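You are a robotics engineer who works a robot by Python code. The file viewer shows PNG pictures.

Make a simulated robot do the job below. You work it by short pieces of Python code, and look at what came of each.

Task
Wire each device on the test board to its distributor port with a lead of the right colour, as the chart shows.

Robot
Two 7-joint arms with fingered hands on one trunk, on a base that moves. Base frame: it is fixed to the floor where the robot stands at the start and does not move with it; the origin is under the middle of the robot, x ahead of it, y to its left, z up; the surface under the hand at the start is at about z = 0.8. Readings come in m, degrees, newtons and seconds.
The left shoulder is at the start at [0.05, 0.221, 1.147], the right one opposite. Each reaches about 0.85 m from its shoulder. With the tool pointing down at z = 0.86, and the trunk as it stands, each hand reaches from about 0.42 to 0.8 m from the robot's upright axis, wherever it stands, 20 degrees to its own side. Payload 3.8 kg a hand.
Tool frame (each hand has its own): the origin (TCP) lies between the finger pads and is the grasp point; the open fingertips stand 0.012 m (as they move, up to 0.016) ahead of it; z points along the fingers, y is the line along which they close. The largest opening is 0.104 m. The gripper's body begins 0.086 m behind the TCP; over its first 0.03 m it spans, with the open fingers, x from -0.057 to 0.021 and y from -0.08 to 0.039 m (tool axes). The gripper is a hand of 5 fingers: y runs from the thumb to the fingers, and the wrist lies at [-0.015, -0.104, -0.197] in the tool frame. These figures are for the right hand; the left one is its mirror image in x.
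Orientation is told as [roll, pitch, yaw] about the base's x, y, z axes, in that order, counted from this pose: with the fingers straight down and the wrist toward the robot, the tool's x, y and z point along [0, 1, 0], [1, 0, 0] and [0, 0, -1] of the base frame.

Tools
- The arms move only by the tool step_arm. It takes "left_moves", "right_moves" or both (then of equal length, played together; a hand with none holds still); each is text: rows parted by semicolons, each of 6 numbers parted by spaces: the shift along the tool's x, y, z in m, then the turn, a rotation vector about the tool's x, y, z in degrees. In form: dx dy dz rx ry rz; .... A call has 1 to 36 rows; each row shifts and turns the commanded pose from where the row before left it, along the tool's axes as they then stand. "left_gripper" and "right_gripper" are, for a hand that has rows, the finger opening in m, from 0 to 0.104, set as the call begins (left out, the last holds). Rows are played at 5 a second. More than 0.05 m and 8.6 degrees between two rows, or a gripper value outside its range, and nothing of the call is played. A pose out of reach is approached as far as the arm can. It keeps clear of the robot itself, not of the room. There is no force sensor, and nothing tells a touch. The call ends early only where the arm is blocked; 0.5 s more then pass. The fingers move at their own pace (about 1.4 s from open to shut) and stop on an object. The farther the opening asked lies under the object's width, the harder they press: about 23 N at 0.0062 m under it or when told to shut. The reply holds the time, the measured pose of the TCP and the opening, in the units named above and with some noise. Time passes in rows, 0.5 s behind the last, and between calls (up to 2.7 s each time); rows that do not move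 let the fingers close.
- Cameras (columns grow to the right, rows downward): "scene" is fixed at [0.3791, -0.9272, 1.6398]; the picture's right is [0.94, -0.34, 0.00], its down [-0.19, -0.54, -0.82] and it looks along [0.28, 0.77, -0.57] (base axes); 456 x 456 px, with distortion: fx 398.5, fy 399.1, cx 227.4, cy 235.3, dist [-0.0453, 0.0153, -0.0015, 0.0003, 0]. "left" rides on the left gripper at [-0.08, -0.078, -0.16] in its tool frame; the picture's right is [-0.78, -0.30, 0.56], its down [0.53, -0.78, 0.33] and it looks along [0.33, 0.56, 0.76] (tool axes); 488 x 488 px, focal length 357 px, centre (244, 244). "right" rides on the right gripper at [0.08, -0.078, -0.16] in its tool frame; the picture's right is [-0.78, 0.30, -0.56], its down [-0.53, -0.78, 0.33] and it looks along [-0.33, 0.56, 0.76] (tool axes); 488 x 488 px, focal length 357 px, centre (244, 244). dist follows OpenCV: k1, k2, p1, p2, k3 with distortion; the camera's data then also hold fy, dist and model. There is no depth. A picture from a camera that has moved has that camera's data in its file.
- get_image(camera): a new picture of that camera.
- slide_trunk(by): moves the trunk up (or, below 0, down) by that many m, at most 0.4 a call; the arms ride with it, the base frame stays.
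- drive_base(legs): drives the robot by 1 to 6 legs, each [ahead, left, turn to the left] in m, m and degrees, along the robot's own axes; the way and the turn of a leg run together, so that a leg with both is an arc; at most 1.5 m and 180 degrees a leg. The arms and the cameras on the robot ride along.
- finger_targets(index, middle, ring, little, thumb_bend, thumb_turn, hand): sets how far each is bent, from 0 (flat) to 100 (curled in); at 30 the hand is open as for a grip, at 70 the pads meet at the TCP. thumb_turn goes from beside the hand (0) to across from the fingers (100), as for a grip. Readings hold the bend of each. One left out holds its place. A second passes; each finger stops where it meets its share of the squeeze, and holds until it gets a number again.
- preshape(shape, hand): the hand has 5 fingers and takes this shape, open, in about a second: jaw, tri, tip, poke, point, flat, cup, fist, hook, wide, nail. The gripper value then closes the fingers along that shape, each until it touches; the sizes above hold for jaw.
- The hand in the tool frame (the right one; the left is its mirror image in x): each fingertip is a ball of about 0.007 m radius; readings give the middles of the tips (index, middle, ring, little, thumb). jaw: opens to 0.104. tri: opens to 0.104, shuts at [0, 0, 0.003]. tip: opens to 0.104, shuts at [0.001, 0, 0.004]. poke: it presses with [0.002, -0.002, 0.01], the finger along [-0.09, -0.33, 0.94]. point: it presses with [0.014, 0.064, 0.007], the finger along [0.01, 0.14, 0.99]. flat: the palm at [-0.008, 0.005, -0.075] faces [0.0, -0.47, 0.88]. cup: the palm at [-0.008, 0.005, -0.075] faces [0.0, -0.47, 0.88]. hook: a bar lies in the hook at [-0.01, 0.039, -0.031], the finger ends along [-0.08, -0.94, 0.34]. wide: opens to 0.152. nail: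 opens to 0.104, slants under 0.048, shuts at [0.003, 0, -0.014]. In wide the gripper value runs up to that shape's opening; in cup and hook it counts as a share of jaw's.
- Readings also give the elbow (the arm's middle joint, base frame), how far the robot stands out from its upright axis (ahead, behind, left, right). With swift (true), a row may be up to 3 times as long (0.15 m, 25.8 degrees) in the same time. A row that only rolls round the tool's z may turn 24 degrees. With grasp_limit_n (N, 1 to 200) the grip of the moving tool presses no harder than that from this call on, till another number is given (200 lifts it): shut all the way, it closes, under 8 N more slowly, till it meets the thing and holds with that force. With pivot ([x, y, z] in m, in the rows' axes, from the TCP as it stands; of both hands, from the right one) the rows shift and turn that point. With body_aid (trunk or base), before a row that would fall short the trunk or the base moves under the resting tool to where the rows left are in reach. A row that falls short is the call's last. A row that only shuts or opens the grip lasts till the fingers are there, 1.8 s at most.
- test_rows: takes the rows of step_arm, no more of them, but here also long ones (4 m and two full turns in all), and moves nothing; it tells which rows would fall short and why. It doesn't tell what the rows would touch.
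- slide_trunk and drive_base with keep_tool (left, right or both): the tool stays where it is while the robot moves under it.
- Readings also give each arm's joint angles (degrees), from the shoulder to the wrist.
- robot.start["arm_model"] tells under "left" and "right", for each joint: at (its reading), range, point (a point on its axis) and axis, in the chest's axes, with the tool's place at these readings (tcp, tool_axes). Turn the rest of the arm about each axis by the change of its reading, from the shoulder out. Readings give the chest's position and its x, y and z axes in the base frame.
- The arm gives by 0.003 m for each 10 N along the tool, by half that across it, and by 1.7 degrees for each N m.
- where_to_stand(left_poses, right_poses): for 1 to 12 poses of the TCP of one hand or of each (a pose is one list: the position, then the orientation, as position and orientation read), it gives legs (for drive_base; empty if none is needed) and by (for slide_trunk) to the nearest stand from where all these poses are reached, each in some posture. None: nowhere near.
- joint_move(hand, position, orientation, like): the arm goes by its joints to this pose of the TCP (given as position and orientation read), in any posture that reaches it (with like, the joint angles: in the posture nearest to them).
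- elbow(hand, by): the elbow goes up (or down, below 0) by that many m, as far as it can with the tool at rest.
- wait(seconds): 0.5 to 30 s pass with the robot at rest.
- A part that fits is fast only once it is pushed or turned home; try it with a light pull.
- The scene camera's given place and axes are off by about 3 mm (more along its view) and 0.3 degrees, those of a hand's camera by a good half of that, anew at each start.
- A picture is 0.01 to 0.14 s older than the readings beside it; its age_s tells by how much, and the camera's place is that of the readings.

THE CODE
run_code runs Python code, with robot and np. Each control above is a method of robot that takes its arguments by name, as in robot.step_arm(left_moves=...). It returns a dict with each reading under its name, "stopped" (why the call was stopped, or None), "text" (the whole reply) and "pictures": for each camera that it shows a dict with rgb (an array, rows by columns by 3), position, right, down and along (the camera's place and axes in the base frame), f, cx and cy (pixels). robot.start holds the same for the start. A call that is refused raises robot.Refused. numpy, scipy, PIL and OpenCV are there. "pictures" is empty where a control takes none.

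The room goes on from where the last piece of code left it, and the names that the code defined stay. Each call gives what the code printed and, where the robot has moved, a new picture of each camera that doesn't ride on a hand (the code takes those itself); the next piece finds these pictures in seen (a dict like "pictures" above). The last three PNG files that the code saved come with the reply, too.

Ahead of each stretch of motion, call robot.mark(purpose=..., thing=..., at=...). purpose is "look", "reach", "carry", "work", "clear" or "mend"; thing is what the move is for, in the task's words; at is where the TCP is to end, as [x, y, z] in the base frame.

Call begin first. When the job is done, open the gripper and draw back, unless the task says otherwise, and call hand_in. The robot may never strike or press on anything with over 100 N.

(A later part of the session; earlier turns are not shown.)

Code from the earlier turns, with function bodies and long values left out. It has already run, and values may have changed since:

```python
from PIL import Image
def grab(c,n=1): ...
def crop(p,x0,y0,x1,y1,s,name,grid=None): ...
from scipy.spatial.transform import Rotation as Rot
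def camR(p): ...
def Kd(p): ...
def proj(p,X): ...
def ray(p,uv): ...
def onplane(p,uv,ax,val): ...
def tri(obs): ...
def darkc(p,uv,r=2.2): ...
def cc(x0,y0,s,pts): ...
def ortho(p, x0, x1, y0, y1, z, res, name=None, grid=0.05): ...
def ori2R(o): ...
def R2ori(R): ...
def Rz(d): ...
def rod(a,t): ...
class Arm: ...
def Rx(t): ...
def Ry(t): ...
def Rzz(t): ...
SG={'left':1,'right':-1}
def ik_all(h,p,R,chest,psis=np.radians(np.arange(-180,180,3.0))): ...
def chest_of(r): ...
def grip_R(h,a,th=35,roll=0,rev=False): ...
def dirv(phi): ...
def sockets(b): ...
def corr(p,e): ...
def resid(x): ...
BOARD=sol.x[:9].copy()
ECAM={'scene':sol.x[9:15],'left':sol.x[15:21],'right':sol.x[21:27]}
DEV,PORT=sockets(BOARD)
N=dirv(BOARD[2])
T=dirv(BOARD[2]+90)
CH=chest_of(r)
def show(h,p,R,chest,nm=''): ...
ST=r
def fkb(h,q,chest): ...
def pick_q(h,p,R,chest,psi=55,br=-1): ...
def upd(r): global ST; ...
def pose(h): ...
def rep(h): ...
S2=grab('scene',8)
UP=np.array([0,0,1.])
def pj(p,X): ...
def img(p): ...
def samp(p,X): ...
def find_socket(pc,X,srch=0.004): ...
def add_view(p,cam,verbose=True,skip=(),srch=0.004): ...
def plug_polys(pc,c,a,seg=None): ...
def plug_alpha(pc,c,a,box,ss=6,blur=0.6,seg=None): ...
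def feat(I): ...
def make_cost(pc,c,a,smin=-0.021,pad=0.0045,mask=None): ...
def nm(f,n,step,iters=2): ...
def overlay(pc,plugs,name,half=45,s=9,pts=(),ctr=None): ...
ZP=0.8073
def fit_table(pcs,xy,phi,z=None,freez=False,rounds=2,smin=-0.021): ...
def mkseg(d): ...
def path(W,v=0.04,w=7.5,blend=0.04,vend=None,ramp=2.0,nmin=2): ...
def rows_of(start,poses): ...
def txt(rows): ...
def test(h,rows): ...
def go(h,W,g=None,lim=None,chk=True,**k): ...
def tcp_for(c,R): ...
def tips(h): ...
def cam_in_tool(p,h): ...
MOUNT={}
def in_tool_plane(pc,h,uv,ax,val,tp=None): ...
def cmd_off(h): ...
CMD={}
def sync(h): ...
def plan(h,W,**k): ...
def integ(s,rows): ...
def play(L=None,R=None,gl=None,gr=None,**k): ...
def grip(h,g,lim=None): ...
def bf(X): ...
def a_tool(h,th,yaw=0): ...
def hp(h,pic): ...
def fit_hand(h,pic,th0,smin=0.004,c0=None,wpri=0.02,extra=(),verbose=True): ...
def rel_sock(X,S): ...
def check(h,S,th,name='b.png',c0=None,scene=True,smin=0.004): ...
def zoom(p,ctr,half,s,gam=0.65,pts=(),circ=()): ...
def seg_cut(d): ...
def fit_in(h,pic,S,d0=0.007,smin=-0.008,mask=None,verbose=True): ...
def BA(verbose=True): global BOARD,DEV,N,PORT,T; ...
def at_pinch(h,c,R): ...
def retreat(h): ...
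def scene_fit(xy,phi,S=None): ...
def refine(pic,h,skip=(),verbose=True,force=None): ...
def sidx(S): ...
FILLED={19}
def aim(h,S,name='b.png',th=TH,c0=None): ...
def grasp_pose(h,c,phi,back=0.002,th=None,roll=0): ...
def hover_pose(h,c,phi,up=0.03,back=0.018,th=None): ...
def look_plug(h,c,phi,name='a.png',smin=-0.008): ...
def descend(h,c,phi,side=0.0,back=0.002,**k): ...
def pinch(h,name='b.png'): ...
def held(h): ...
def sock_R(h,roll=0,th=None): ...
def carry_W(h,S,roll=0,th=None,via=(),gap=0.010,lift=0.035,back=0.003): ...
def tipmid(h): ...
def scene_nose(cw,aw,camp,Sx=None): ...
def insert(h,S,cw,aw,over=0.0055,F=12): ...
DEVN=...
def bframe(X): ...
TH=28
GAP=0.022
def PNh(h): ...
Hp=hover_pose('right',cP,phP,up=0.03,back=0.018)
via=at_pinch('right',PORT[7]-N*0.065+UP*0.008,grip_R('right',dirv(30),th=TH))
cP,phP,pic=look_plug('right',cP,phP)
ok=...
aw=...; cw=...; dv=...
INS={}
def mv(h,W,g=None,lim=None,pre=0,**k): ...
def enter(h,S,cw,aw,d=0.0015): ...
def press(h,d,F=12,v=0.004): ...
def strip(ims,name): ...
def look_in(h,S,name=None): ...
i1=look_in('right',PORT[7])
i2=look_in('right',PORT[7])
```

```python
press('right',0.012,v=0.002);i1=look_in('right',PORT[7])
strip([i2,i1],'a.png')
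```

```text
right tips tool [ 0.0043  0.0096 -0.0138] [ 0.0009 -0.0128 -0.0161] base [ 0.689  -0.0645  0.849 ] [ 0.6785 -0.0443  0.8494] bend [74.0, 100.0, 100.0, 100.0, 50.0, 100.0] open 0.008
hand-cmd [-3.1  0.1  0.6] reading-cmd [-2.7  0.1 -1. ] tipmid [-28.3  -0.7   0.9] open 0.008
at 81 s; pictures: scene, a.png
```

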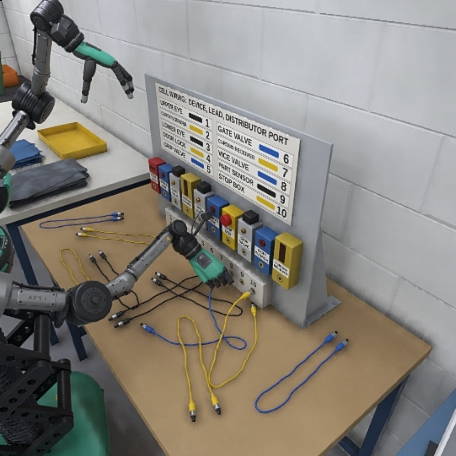

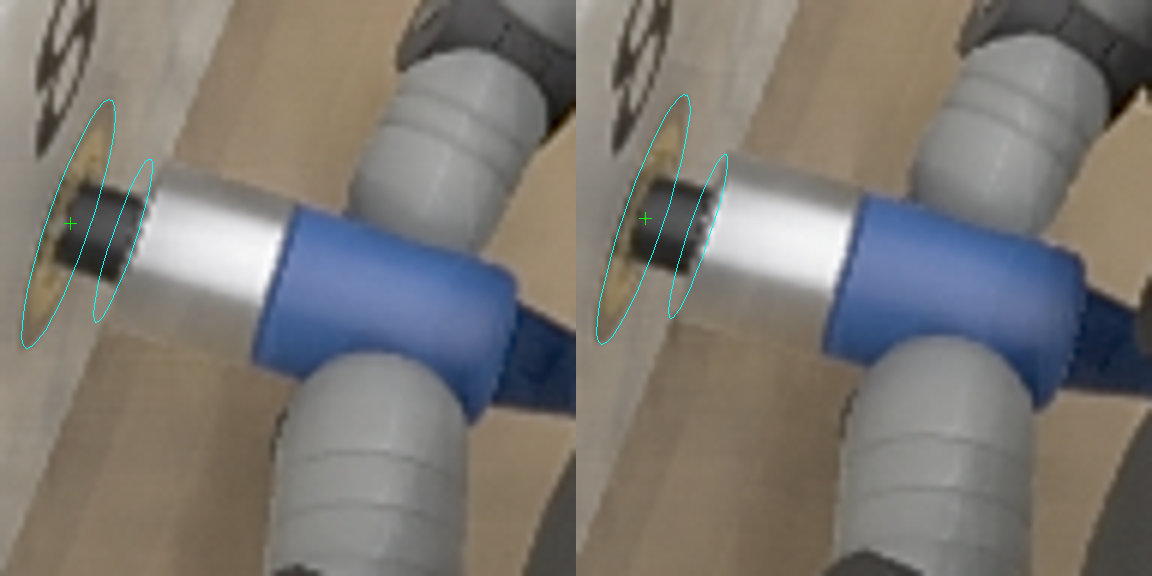

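```python
def pull(h,S,d=0.003):
    mv(h,[INS[h](d)],g=0.0,lim=3,v=0.003,ramp=1);tips(h)
pull('right',PORT[7]);i2=look_in('right',PORT[7])
strip([i1,i2],'a.png')
```

```text
right tips tool [ 0.0044  0.0108 -0.0132] [ 0.0039 -0.0141 -0.0156] base [ 0.6855 -0.0668  0.8506] [ 0.6765 -0.0436  0.8526] bend [74.0, 98.0, 99.0, 100.0, 50.0, 100.0] open 0.0083
hand-cmd [2.3 1.3 0.4] reading-cmd [1.7 0.4 1.1] tipmid [-31.    0.5   0.8] open 0.0083
at 83 s; pictures: scene, a.png
```

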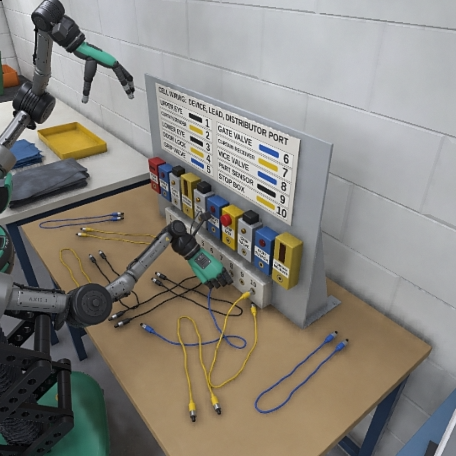

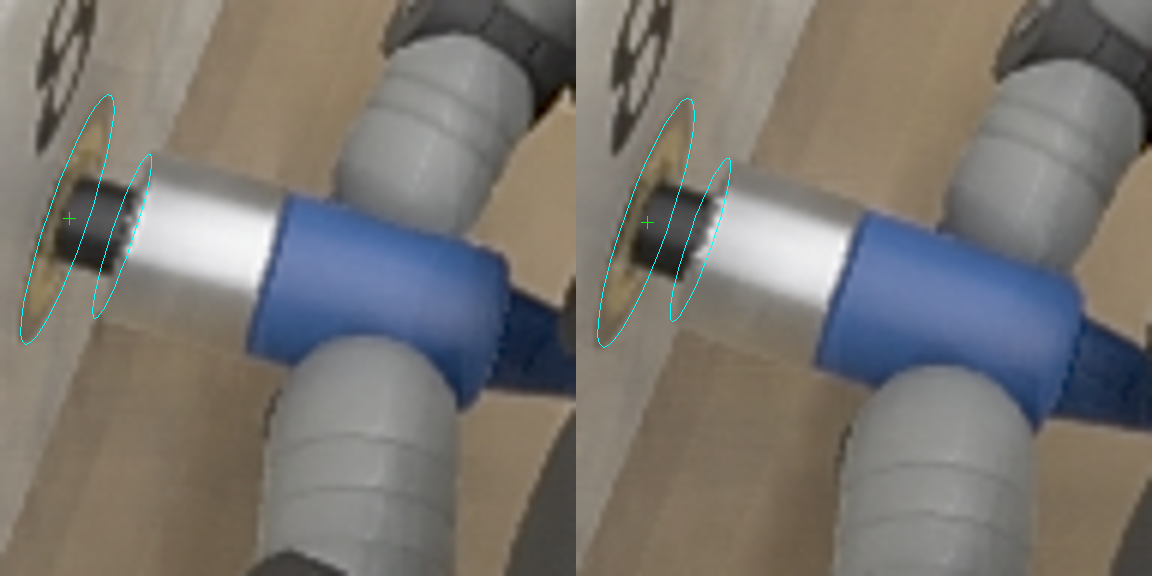

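```python
FILLED.add(17)
def chest_at(x,y,hd,dz=0): return (np.array([x,y,0])+Rz(hd)@np.array([0.0108,0,1.152+dz]),Rz(hd)@CH[1])
CEN=PORT.mean(0)*[1,1,0]
def stand(dist,s,hd,dz=0):
    p=CEN-N*dist-T*s;return chest_at(p[0],p[1],hd,dz)
_ps=np.radians(np.arange(12,109,8.0))
def score(h,P,ch,br=-1):
    q,E,mg,PS=ik_all(h,P[0],P[1],ch,_ps)
    if len(q)==0:return -99
    ok=(np.sign(q[:,5])==br)&((E[:,2]>0.905)|((E-CEN)@N<-0.50))
    if not ok.any():return -50
    mg=np.minimum(mg,(q[:,3]-25)*0.7)
    return mg[ok].max()
def ins_pose(h,S,roll=0): return at_pinch(h,S-N*0.025,sock_R(h,roll))
PL={'B1':((0.415,0.48),-3),'Y1':((0.29,0.40),148),'K1':((0.325,0.232),106),'Y2':((0.285,0.05),-75),'K2':((0.50,0.045),120),'K3':((0.36,-0.08),200),'Y3':((0.51,-0.413),-95),'B3':((0.895,-0.355),18)}
def gp(h,k): return grasp_pose(h,np.array(PL[k][0]),PL[k][1])
def best_stands(jobs,top=4,dists=(0.66,0.70,0.74,0.78,0.82),ss=np.arange(-0.35,0.36,0.05),hds=(-12,-2,8,18,28,38,48)):
    out=[]
    for d in dists:
        for s in ss:
            for hd in hds:
                ch=stand(d,s,hd);sc=[]
                for h,P in jobs:
                    sc.append(score(h,P,ch))
                    if sc[-1]<0:break
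                else: out.append((min(sc),d,round(s,2),hd,np.round(sc).astype(int).tolist()))
    out.sort(key=lambda t:-t[0])
    for o in out[:top]:print('  ',round(o[0]),*o[1:])
    if not out:print('   none')
print('now',-(CEN@N)*-1,(CEN@T))
ch=chest_of(ST)
for k in PL: print(k,[round(score(h,gp(h,k),ch)) for h in('left','right')],end=' | ')
print();print([[round(score(h,ins_pose(h,S),ch)) for S in PORT] for h in('left','right')])
l,r_='left','right'
for nm_,jobs in {'K3L1,Y2L2,B1L5,K2R9':[(l,gp(l,'K3')),(l,ins_pose(l,PORT[0])),(l,gp(l,'Y2')),(l,gp(l,'B1')),(l,ins_pose(l,PORT[4])),(r_,gp(r_,'K2')),(r_,ins_pose(r_,PORT[8]))],
 'K1R3,Y1R4,Y2L2':[(r_,gp(r_,'K1')),(r_,ins_pose(r_,PORT[2])),(r_,gp(r_,'Y1')),(r_,ins_pose(r_,PORT[3])),(l,gp(l,'Y2')),(l,ins_pose(l,PORT[1]))],
 'K1R3,Y1R4':[(r_,gp(r_,'K1')),(r_,ins_pose(r_,PORT[2])),(r_,gp(r_,'Y1')),(r_,ins_pose(r_,PORT[3]))],
 'Y2L2':[(l,gp(l,'Y2')),(l,ins_pose(l,PORT[1]))],
 'K3L1,B1L5':[(l,gp(l,'K3')),(l,ins_pose(l,PORT[0])),(l,gp(l,'B1')),(l,ins_pose(l,PORT[4]))],
 'Y3L7':[(l,gp(l,'Y3')),(l,ins_pose(l,PORT[6]))],'Y3R7':[(r_,gp(r_,'Y3')),(r_,ins_pose(r_,PORT[6]))],
 'B3R6':[(r_,gp(r_,'B3')),(r_,ins_pose(r_,PORT[5]))],'B3R':[(r_,gp(r_,'B3'))]}.items():
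    print(nm_);best_stands(jobs)
```

```text
now 0.6598535875002357 -0.14246890178544003
B1 [22, -99] | Y1 [19, -4] | K1 [20, 30] | Y2 [-3, 9] | K2 [-99, 48] | K3 [45, 39] | Y3 [-99, 4] | B3 [-99, -99] | 
[[7, 5, 5, 6, 10, -99, -99, -99, -99, -99], [-99, -99, -99, -99, 3, 14, 19, 22, 23, 22]]
K3L1,Y2L2,B1L5,K2R9
   12 0.7 0.15 28 [44, 20, 14, 20, 12, 45, 16]
   11 0.66 0.2 28 [43, 30, 14, 19, 24, 38, 11]
   8 0.66 0.15 28 [44, 32, 8, 29, 22, 47, 10]
   6 0.7 0.2 28 [40, 18, 19, 6, 17, 36, 6]
K1R3,Y1R4,Y2L2
   9 0.66 -0.3 -2 [25, 10, 25, 16, 20, 9]
   9 0.66 -0.25 8 [21, 20, 28, 23, 16, 9]
   8 0.66 -0.2 8 [27, 10, 18, 20, 8, 10]
   7 0.66 -0.15 18 [26, 16, 20, 15, 7, 16]
K1R3,Y1R4
   21 0.74 -0.25 28 [21, 21, 44, 24]
   20 0.82 -0.25 48 [20, 21, 45, 24]
   20 0.7 -0.25 18 [21, 20, 37, 23]
   20 0.78 -0.25 38 [20, 21, 45, 25]
Y2L2
   32 0.66 0.35 18 [35, 32]
   32 0.74 0.3 -2 [32, 32]
   32 0.66 0.35 8 [32, 39]
   30 0.7 0.35 -2 [30, 36]
K3L1,B1L5
   23 0.74 0.15 8 [45, 30, 25, 23]
   23 0.7 0.15 18 [44, 31, 28, 23]
   22 0.78 0.1 -2 [47, 30, 30, 22]
   22 0.66 0.15 28 [44, 32, 29, 22]
Y3L7
   27 0.78 0.3 -2 [29, 27]
   27 0.82 0.3 -12 [29, 27]
   27 0.66 0.35 28 [27, 27]
   26 0.7 0.35 18 [26, 27]
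Y3R7
   13 0.74 0.15 48 [16, 13]
   12 0.66 0.05 18 [12, 16]
   12 0.74 0.1 48 [13, 12]
   11 0.7 0.05 28 [11, 16]
B3R6
   11 0.74 0.1 48 [11, 13]
   11 0.7 0.1 38 [17, 11]
   11 0.7 0.05 38 [13, 11]
   11 0.66 0.05 28 [16, 11]
B3R
   35 0.66 0.1 48 [35]
   33 0.66 0.15 48 [33]
   32 0.66 0.05 48 [32]
   30 0.66 0.2 38 [30]
at 83 s; pictures: none, as the robot has not moved
```

```python
for nm_,jobs in {'K1R3,Y1R4,K2R1':[(r_,gp(r_,'K1')),(r_,ins_pose(r_,PORT[2])),(r_,gp(r_,'Y1')),(r_,ins_pose(r_,PORT[3])),(r_,gp(r_,'K2')),(r_,ins_pose(r_,PORT[0],20))],
 'Y2L2,B1L5,B3R6,Y3R7':[(l,gp(l,'Y2')),(l,ins_pose(l,PORT[1])),(l,gp(l,'B1')),(l,ins_pose(l,PORT[4])),(r_,gp(r_,'B3')),(r_,ins_pose(r_,PORT[5])),(r_,gp(r_,'Y3')),(r_,ins_pose(r_,PORT[6]))],
 'Y2L2,B1L5,B3R6,Y3L7':[(l,gp(l,'Y2')),(l,ins_pose(l,PORT[1])),(l,gp(l,'B1')),(l,ins_pose(l,PORT[4])),(r_,gp(r_,'B3')),(r_,ins_pose(r_,PORT[5],15)),(l,gp(l,'Y3')),(l,ins_pose(l,PORT[6]))]}.items():
    print(nm_);best_stands(jobs,dists=(0.63,0.66,0.69,0.72,0.75),hds=(3,8,13,18,23,28,33,38),ss=np.arange(-0.35,0.36,0.035))
for roll in (0,15,25): print(roll,[round(score(l,ins_pose(l,S,-roll),ch)) for S in PORT[:6]],[round(score(r_,ins_pose(r_,S,roll),ch)) for S in PORT[3:]])
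Sx=grab('scene',4);crop(Sx,0,180,200,456,4,'a.png',20)
for px in [(58,325),(82,358),(38,290)]: print(px,onplane(corr(S2,ECAM['scene']),px,2,0.0))
crop(S2,0,180,200,456,4,'b.png',20);
```

```text
K1R3,Y1R4,K2R1
   19 0.72 -0.35 18 [19, 23, 48, 25, 39, 22]
   19 0.66 -0.35 3 [19, 23, 39, 25, 40, 22]
   19 0.69 -0.24 18 [20, 20, 37, 21, 45, 19]
   19 0.75 -0.24 33 [19, 21, 45, 23, 47, 21]
Y2L2,B1L5,B3R6,Y3R7
   7 0.66 0.11 33 [7, 26, 32, 14, 25, 10, 17, 7]
   5 0.66 0.07 33 [5, 25, 36, 6, 23, 8, 15, 7]
   5 0.66 0.14 38 [13, 21, 22, 10, 30, 9, 20, 5]
   4 0.66 0.11 28 [4, 27, 36, 22, 19, 5, 17, 11]
Y2L2,B1L5,B3R6,Y3L7
   10 0.63 0.21 38 [16, 29, 14, 26, 26, 10, 20, 13]
   9 0.63 0.18 33 [9, 31, 27, 22, 32, 10, 18, 15]
   7 0.63 0.18 28 [7, 29, 31, 19, 29, 8, 22, 16]
   7 0.66 0.14 28 [7, 30, 31, 22, 20, 11, 14, 9]
0 [7, 5, 5, 6, 10, -99] [-99, 3, 14, 19, 22, 23, 22]
15 [11, 8, 8, 9, 11, 10] [3, 14, 20, 23, 24, 24, 22]
25 [14, 12, 12, 11, 13, 16] [10, 19, 23, 24, 25, 24, 21]
(58, 325) [[ 0.0153  0.8021 -0.    ]]
(82, 358) [[0.1271 0.5284 0.    ]]
(38, 290) [[-0.0969  1.1409  0.    ]]
at 83 s; pictures: a.png, b.png
```

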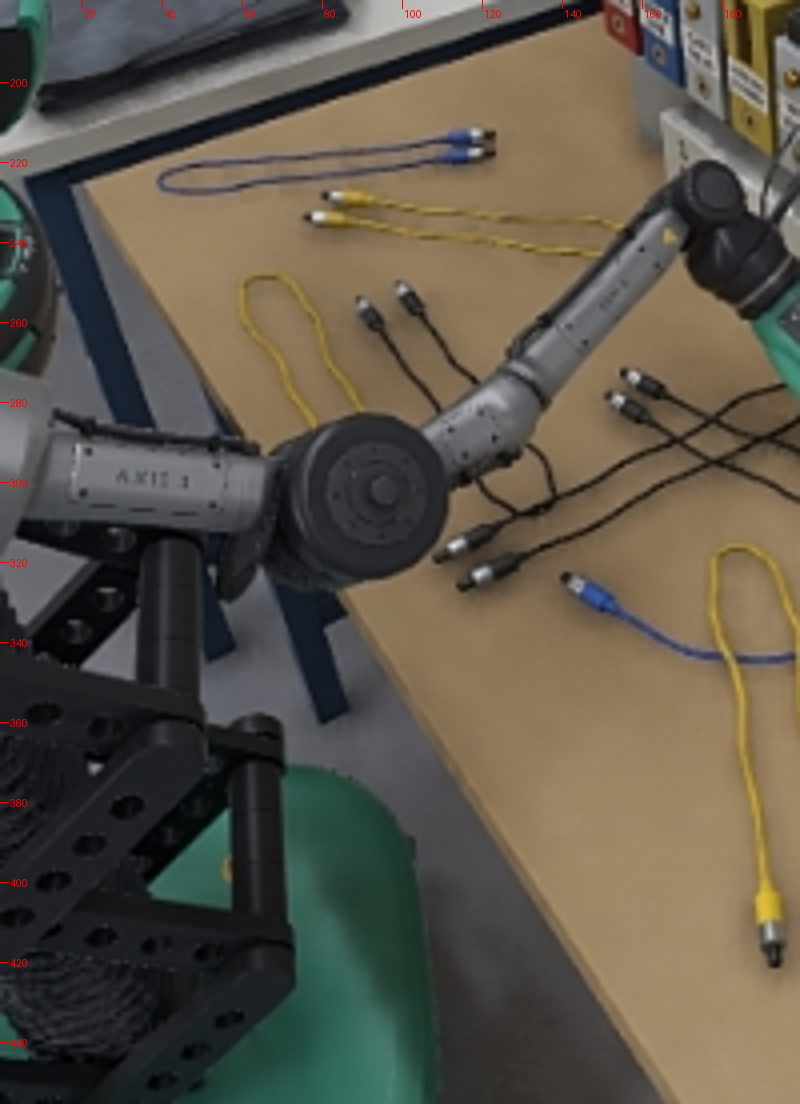

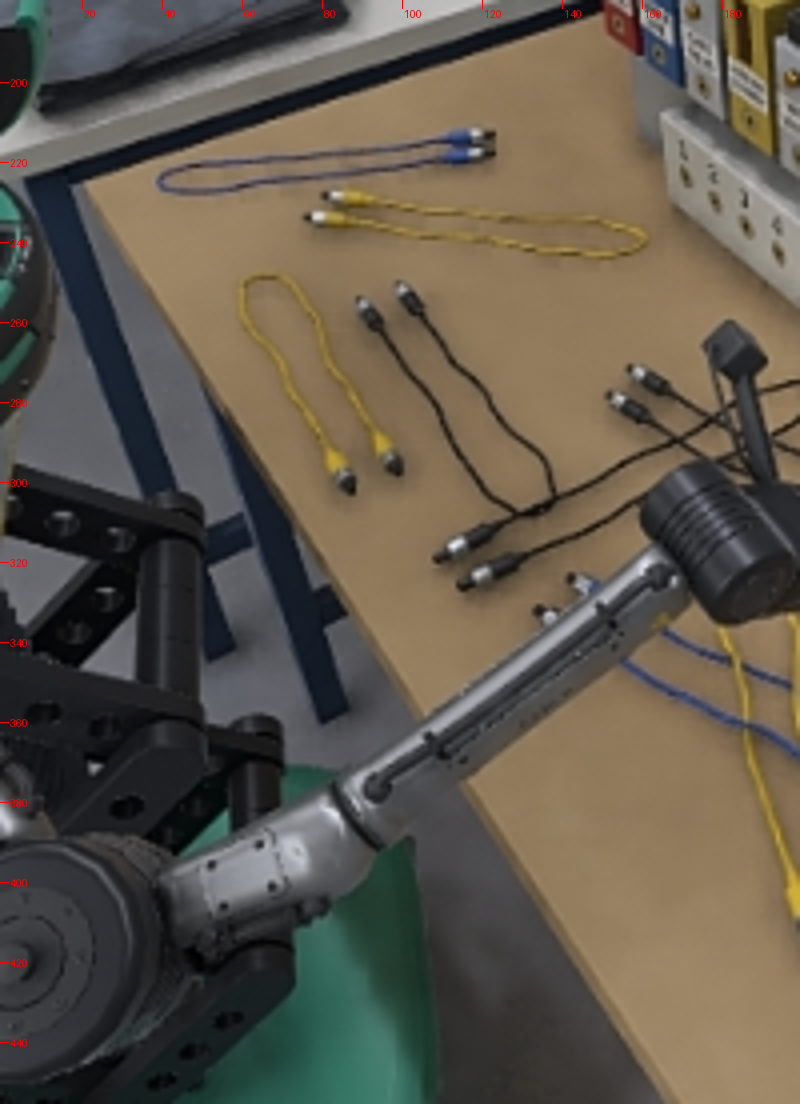

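```python
def release(h,S,extra=None):
    robot.mark(purpose='clear',thing='plug in its socket',at=(S-N*0.05+UP*0.03).tolist())
    p,R=CMD[h];rows=[np.zeros(6)]*2+plan(h,[(p-N*0.003+UP*0.014,R),(p-N*0.022+UP*0.04,R)]+(extra or []),v=0.022,blend=0.01,ramp=1.5,vend=1)
    FILLED.add(sidx(S))
    return play(L=rows,gl=0.019) if h=='left' else play(R=rows,gr=0.019)
IDX=np.array([0,0.0572,0.003])
def sweep_pose(h,c,phi,lat,z=0.8105,th=None,fwd=0.003):
    R=grip_R(h,dirv(phi),th=th or TH,roll=-4*SG[h]);y=dirv(phi+90*SG[h])
    return np.r_[c[:2],z]+y*lat+dirv(phi)*fwd-R@IDX,R
def turn_path(h,c0,ph0,c1,ph1,n=3,th=None,zmid=None,bow=np.zeros(3)):
    W=[]
    for i in range(1,n+1):
        s=i/(n+1);c=c0+(c1-c0)*s+bow*4*s*(1-s)
        if zmid: c[2]=zmid
        W.append(at_pinch(h,c,grip_R(h,dirv(ph0+(ph1-ph0)*s),th=th or TH)))
    return W
def pinch_pt(h): return CMD[h][0]+CMD[h][1]@PNh(h)
Sx=grab('scene',6)
cP,phP,v=scene_fit((0.371,-0.096),198,Sx);cQ,phQ,v2=scene_fit((0.360,-0.061),200,Sx);print(cP,phP,v,cQ,phQ,v2)
overlay(corr(Sx,ECAM['scene']),[(cP,dirv(phP)),(cQ,dirv(phQ))],'b.png',half=25,s=12)
dd=(cQ-cP)@dirv(phP-90);print('spacing',dd)
assert 0.03<dd<0.042
release('right',PORT[7])
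robot.mark(purpose='reach',thing='black lead, first plug',at=grasp_pose('right',cP,phP)[0].tolist())
Hp=sweep_pose('right',cP,phP,dd/2,z=0.845,th=30)
W=turn_path('right',pinch_pt('right')-N*0.08,18.4,cP,phP,3,zmid=0.90)+[Hp]
go('right',W,g=0.102,v=0.045,w=8.3,blend=0.05);tips('right')
cP2,phP,pic=look_plug('right',cP,phP,smin=-0.015)
cQ2,phQ,v=fit_table([corr(pic,ECAM['right'])],cQ[:2],phQ,smin=-0.005);print(cQ2,phQ,v)
```

```text
[ 0.3753 -0.094   0.8073] 196.5814694889354 2.775335176373495 [ 0.3627 -0.0605  0.8073] 200.91611067167844 3.7181051287834963
spacing 0.0356985443511865
test right 25 every row is in reach
err [-0.9  1.8 -0.2] 0.25
right p [0.3841, -0.13, 0.8514] o [30.1, 3.9, 106.8] open 0.103 q [57.9, 37.1, -54.4, 88.6, 101.8, -103.7, -47.9] elbow [0.2502, -0.3769, 1.0015] t 90.2
right tips tool [-0.0001  0.0573  0.0028] [ 0.0005 -0.0594  0.0024] base [ 0.3664 -0.0758  0.845 ] [ 0.3997 -0.1873  0.8536] bend [31.0, 93.0, 95.0, 96.0, 30.0, 97.0] open 0.103
plug [ 0.3749 -0.095   0.8073] 198.2 cost 3.8 moved [-0.3 -1.   0. ] 1.6 cmd-hand [-2.   0.8 -0.7]
[ 0.3609 -0.0604  0.8073] 203.79222506234922 5.908006685053925
at 90 s; pictures: scene, b.png, a.png
```

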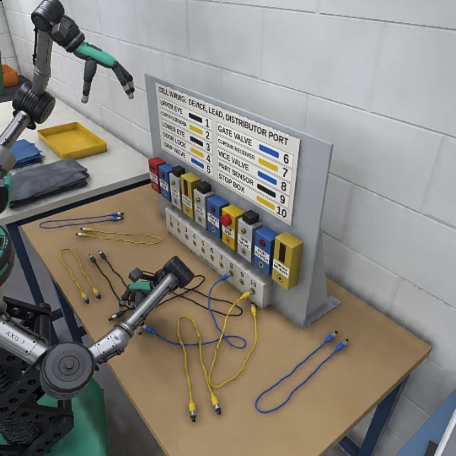

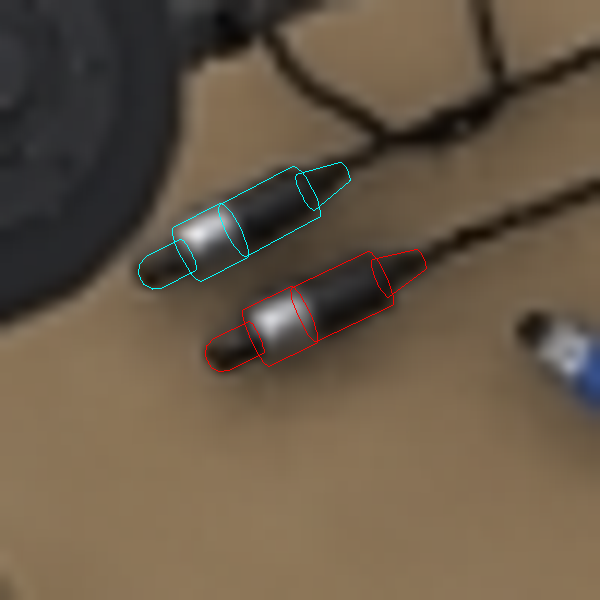

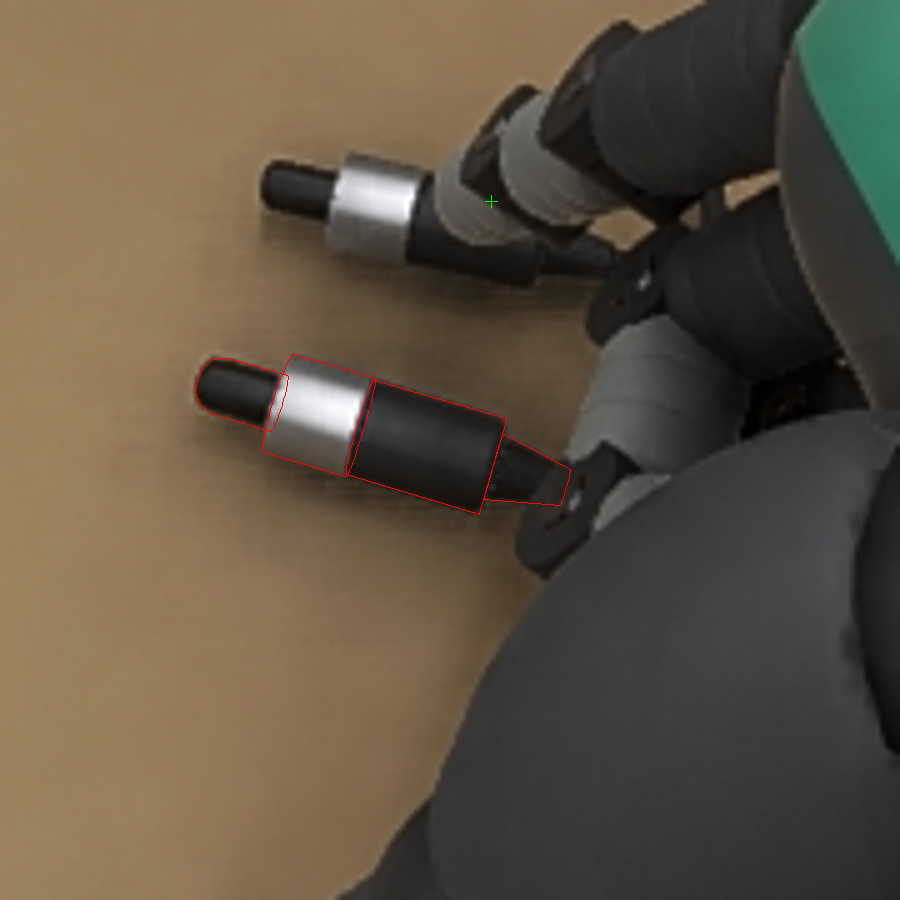

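```python
def sweep(h,c,phi,dd,to=0.034,th=None,name='a.png'):
    l0=min(dd/2-0.0007,0.018)
    mv(h,[sweep_pose(h,c,phi,l0,z=0.826,th=th),sweep_pose(h,c,phi,l0,z=0.8105,th=th),sweep_pose(h,c,phi,to,z=0.8105,th=th)],v=0.013,blend=0.004,ramp=1.3)
    print('reading-cmd',np.round((pose(h)[0]-CMD[h][0])*1e3,1))
    return look_plug(h,c,phi,name=name,smin=-0.012)
def take(h,c,phi,th=None,back=0.002):
    p,R=grasp_pose(h,c,phi,back=back,th=th);z0=CMD[h][0][2]
    top=np.r_[p[:2],max(z0+0.006,p[2]+0.026)]
    rows=plan(h,[(top,R),(p,R)],v=0.009,blend=0.008,ramp=1.3)
    play(L=rows,gl=GAP) if h=='left' else play(R=rows,gr=GAP)
    tips(h);pic=grab(h,1);ph,Rh=hp(h,pic);z=0.5*((ph+Rh@PNh(h))[2]+(pose(h)[0]+Rh@PNh(h))[2]);print('rows',len(rows),'pinch height',round(z,4))
    im=zoom(corr(pic,ECAM[h]),ph+Rh@PNh(h),80,4,gam=0.8);return z<0.8102,im
cP,phP,pic=sweep('right',cP2,phP,0.037,th=30)
```

```text
reading-cmd [-1.2  0.8  0.5]
plug [ 0.375  -0.0949  0.8073] 198.3 cost 3.9 moved [ 2.  -0.8  0. ] 0.1 cmd-hand [-1.3  0.2 -1.1]
at 92 s; pictures: scene, a.png
```

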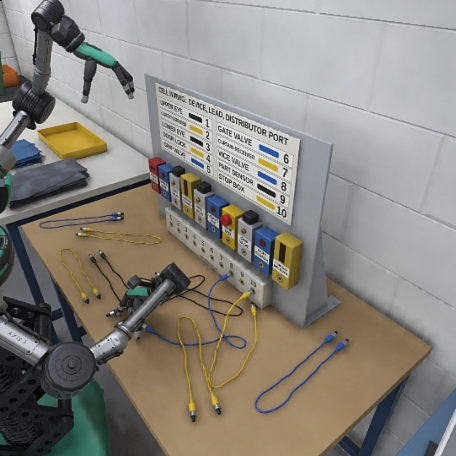

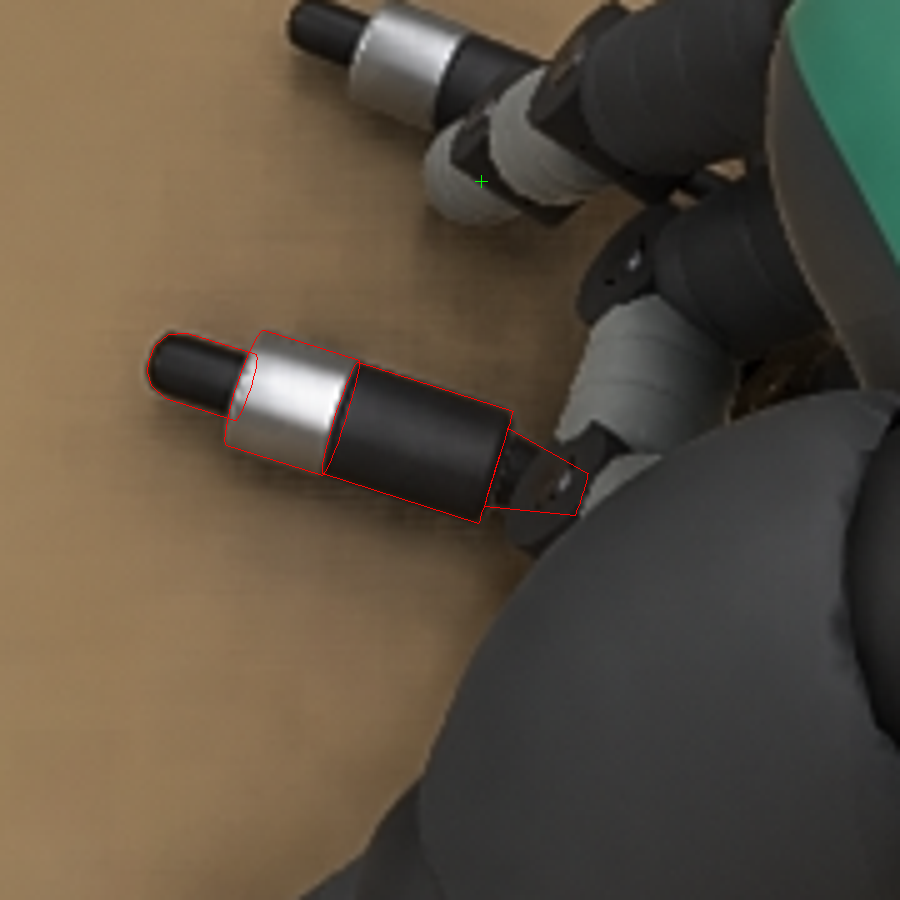

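```python
def pinch(h):
    grip(h,0.0,5);F=tips(h);pic=grab(h,1);p,R=hp(h,pic)
    return np.linalg.norm(F[0]-F[4])>0.0235,zoom(corr(pic,ECAM[h]),p+R@PNh(h),80,4,gam=0.8)
ok,i1=take('right',cP,phP,th=30);ims=[i1]
if ok: ok,i2=pinch('right');ims.append(i2)
strip(ims,'a.png');print(ok)
```

```text
right tips tool [ 0.0033  0.0186 -0.0143] [ 0.0032 -0.0214 -0.0146] base [ 0.3675 -0.0752  0.8086] [ 0.3804 -0.1131  0.8087] bend [72.0, 93.0, 95.0, 96.0, 50.0, 100.0] open 0.0256
rows 7 pinch height 0.8084
right tips tool [ 0.0037  0.0115 -0.0148] [ 0.003  -0.0148 -0.016 ] base [ 0.3714 -0.0818  0.8078] [ 0.381  -0.1063  0.8084] bend [74.0, 99.0, 100.0, 100.0, 50.0, 100.0] open 0.0129
True
at 98 s; pictures: scene, a.png
```

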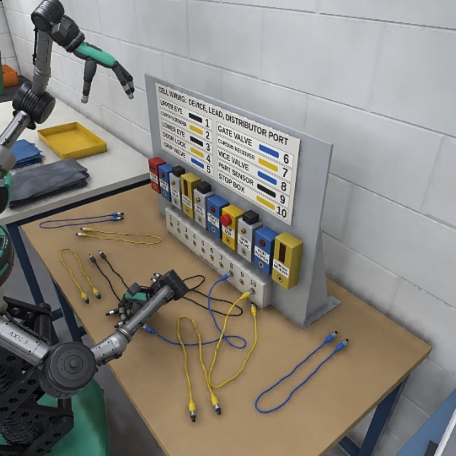

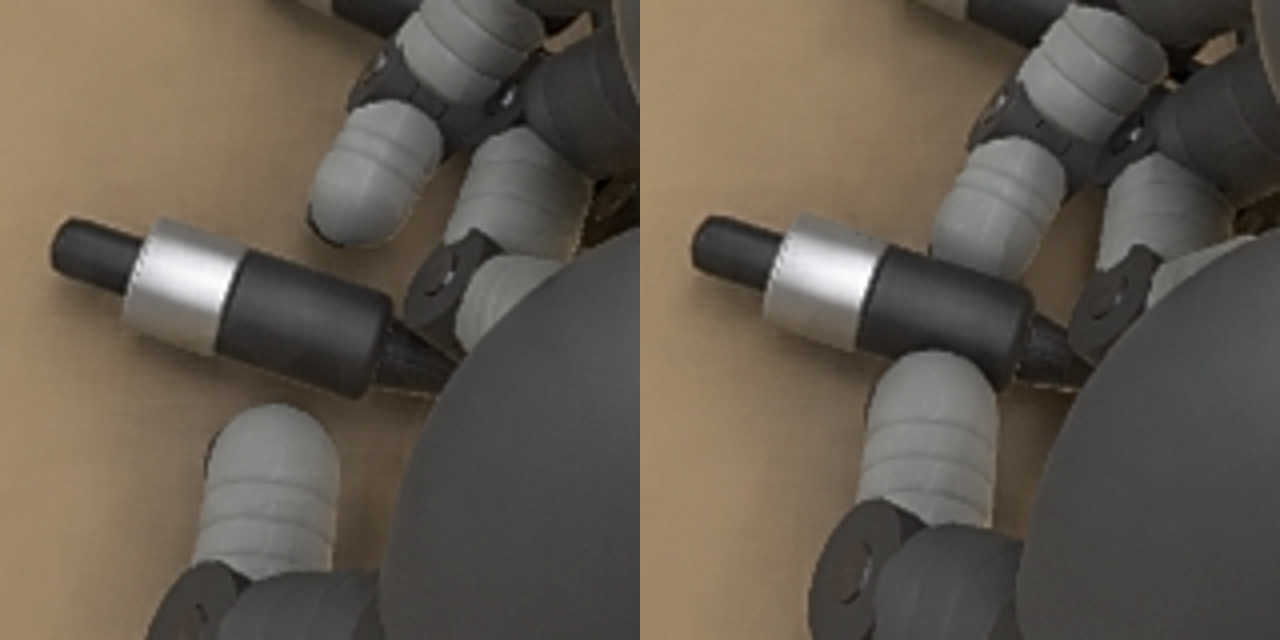

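```python
def carry(h,S,ph0,ph1=None,roll=0,th=None,zmid=0.885,back=0.003,bow=np.zeros(3),dist=0.13,v=0.03,w=7,n=3,test_only=False):
    ph1=BOARD[2] if ph1 is None else ph1
    p,R=CMD[h];Ri=sock_R(h,roll,th);pre=S-N*(0.034+back+0.010);c0=pinch_pt(h)
    c1=S-N*dist;c1[2]=max(zmid,S[2]+0.01)
    c0u=c0.copy();c0u[2]=zmid
    W=[(p+UP*0.035,R)]+turn_path(h,c0u,ph0,c1,ph1+(ph0-ph1)*0.08,n,th=th,bow=bow)+[at_pinch(h,c1,grip_R(h,dirv(ph1+(ph0-ph1)*0.08),th=th or TH,roll=roll*0.7)),at_pinch(h,pre-N*0.025+UP*0.004,Ri),at_pinch(h,pre,Ri)]
    if test_only: return test(h,plan(h,W,v=v,w=w,blend=0.03))
    robot.mark(purpose='carry',thing='lead to '+('port %d'%(sidx(S)-9) if sidx(S)>9 else DEVN[sidx(S)].lower()),at=(S-N*0.03).tolist())
    go(h,W,v=v,w=w,blend=0.03,ramp=2.5);tips(h);return held(h)
ok=carry('right',PORT[8],phP,roll=6,th=31);print(ok)
if ok:
    cw,aw,pic=aim('right',PORT[8],th=30,c0=[3,0,0,0,0],name='c.png');dv=scene_nose(cw,aw,pic['position'])
    crop(pic,0,0,488,488,2,'b.png')
```

```text
test right 33 every row is in reach
err [0.3 1.1 1.7] 0.43
right p [0.6865, -0.1046, 0.8376] o [30.8, 6.2, -71.3] open 0.0081 q [57.6, 10.1, -47.6, 69.7, 0.9, -86.3, 120.1] elbow [0.2835, -0.2486, 0.9706] t 105.6
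right tips tool [ 0.0029  0.0108 -0.0132] [ 0.0033 -0.0146 -0.0142] base [ 0.6863 -0.1175  0.8492] [ 0.6781 -0.0937  0.853 ] bend [74.0, 98.0, 100.0, 100.0, 50.0, 100.0] open 0.0081
True
sockets [7, 18] cam fix [-0.2  0.8 -0.7  0.9  0.5 -0. ] res [[0.1, -0.1], [-0.1, 0.2]]
in hand: along,lat,up,pitch,yaw [ 1.97 -0.05 -0.68  2.3  -3.64] cost 5.5 nose tool [ 0.0331 -0.0033  0.0056]
target seen True nose rel (n,left,up) [-9.6  4.5 -1. ] axis left,up [ 4.2 -0.9] hand-cmd [1.3 1.7 0.5]
scene: blob off px [0.19 0.25] -> along ray mm 1.12 J 0.28
at 109 s; pictures: scene, c.png, b.png
```

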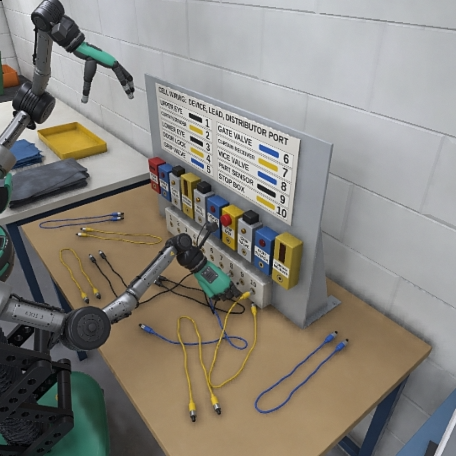

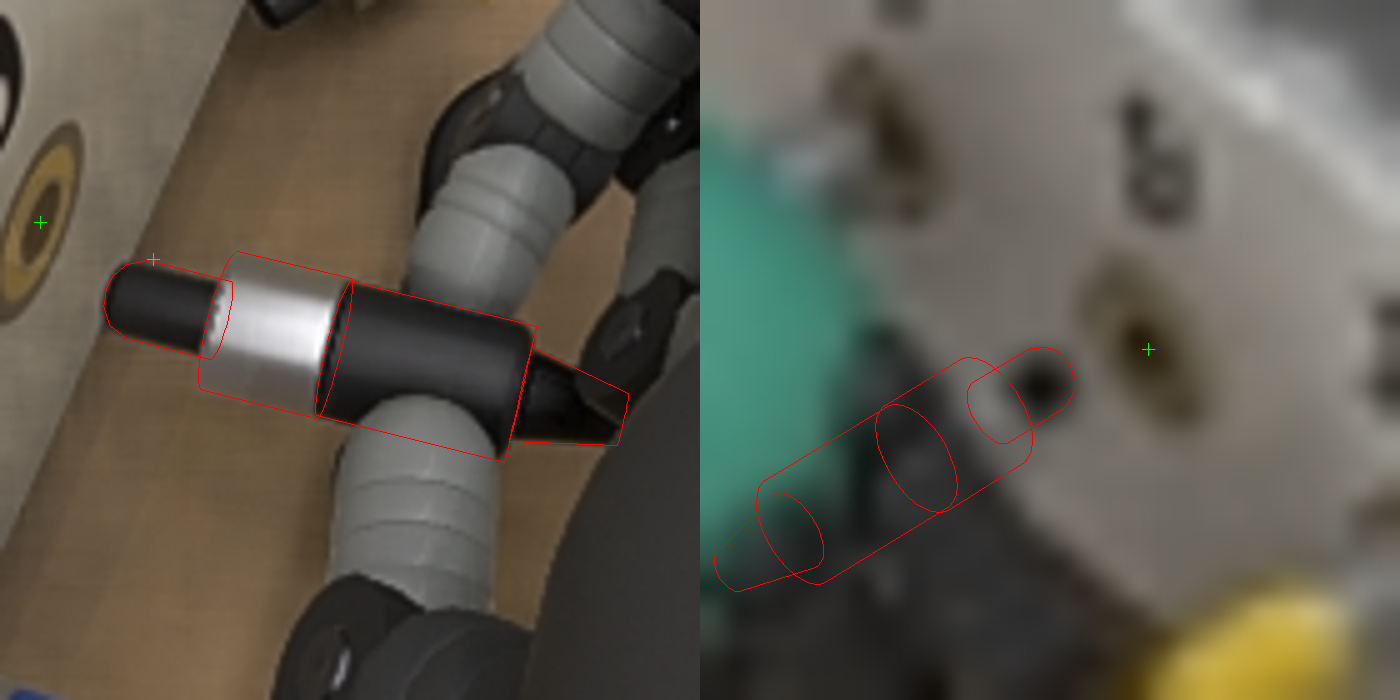

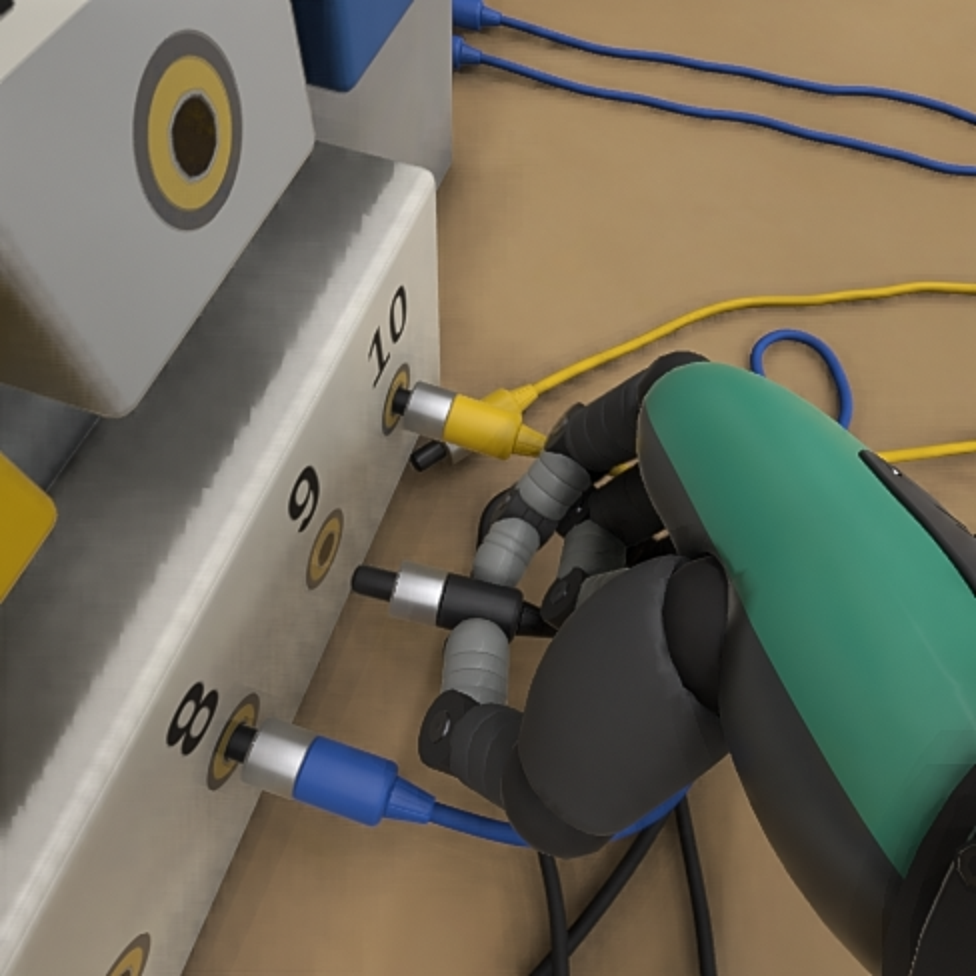

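```python
def cam_clear(h,P):
    p,R=P;Rm=MOUNT[h][1]@R.T;c=p+R@MOUNT[h][0]
    C=c+np.array([[a,b,d] for a in(-.011,.011) for b in(-.011,.011) for d in(-.025,-.003)])@Rm
    k=np.argmax(C@N);return np.round([(C[k]-PORT[0])@N,-(C[k]-CEN)@T,C[k][2]],4)
def seat(h,S,cw,aw,name='a.png',d=0.0115):
    enter(h,S,cw,aw);print('camera at seat',cam_clear(h,INS[h](0.009)));i1=look_in(h,S)
    press(h,d,F=11,v=0.004);i2=look_in(h,S)
    strip([i1,i2],name);return i2
i2=seat('right',PORT[8],cw+dv*0.7,aw)
```

```text
camera at seat [-0.0226  0.1241  1.0304]
hand-cmd [-0.2  2.   2. ] reading-cmd [ 0.1 -0.   0.6] tipmid [-36.6  -0.1   3. ] open 0.008
right tips tool [ 0.0044  0.0105 -0.0134] [ 0.0013 -0.0128 -0.0151] base [ 0.7035 -0.1143  0.8507] [ 0.6941 -0.0928  0.853 ] bend [74.0, 100.0, 100.0, 100.0, 50.0, 100.0] open 0.0073
hand-cmd [-2.3  0.4 -0.9] reading-cmd [-3.2  0.5  1. ] tipmid [-28.6  -1.8   0.2] open 0.0073
at 112 s; pictures: scene, a.png
```

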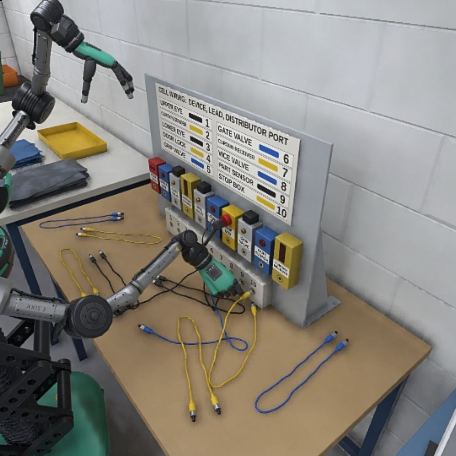

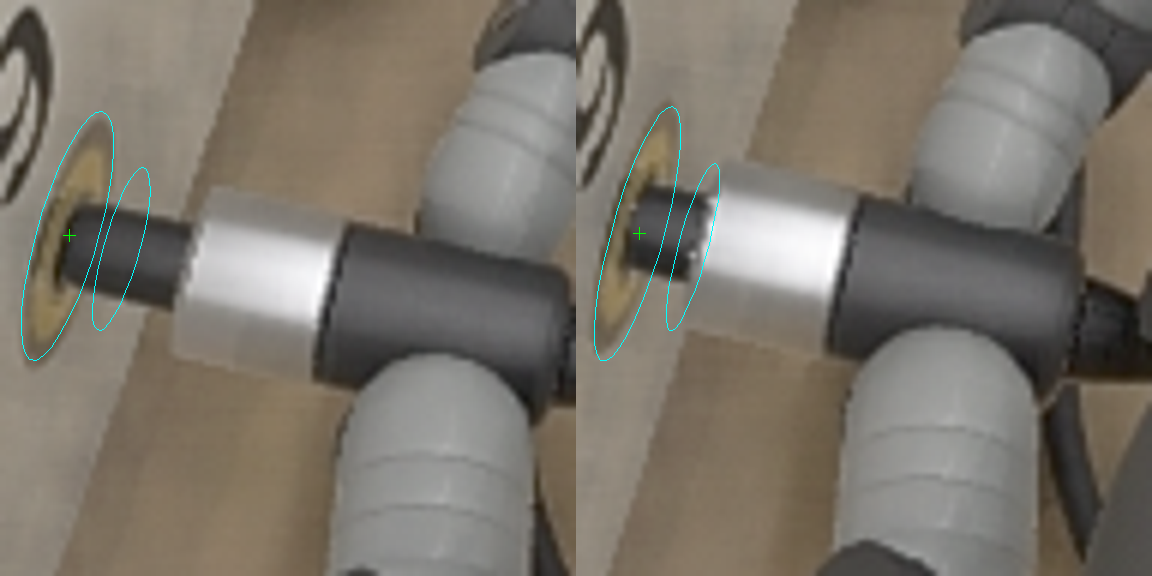

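```python
pull('right',PORT[8],0.0035);i3=look_in('right',PORT[8]);strip([i2,i3],'a.png')
def topview(name='b.png',x0=0.1,x1=0.95,y0=-0.62,y1=0.62,res=0.001):
    Sx=grab('scene',6);ortho(corr(Sx,ECAM['scene']),x0,x1,y0,y1,ZP,res,name);return Sx
Sx=topview()
```

```text
right tips tool [ 0.0032  0.0091 -0.0128] [ 0.0041 -0.0136 -0.0136] base [ 0.6994 -0.1142  0.8481] [ 0.6938 -0.0924  0.8517] bend [74.0, 98.0, 100.0, 100.0, 50.0, 100.0] open 0.007
hand-cmd [1.9 2.2 0.5] reading-cmd [ 1.5  0.3 -0.6] tipmid [-31.7   0.6   1.4] open 0.007
at 117 s; pictures: scene, a.png, b.png
```

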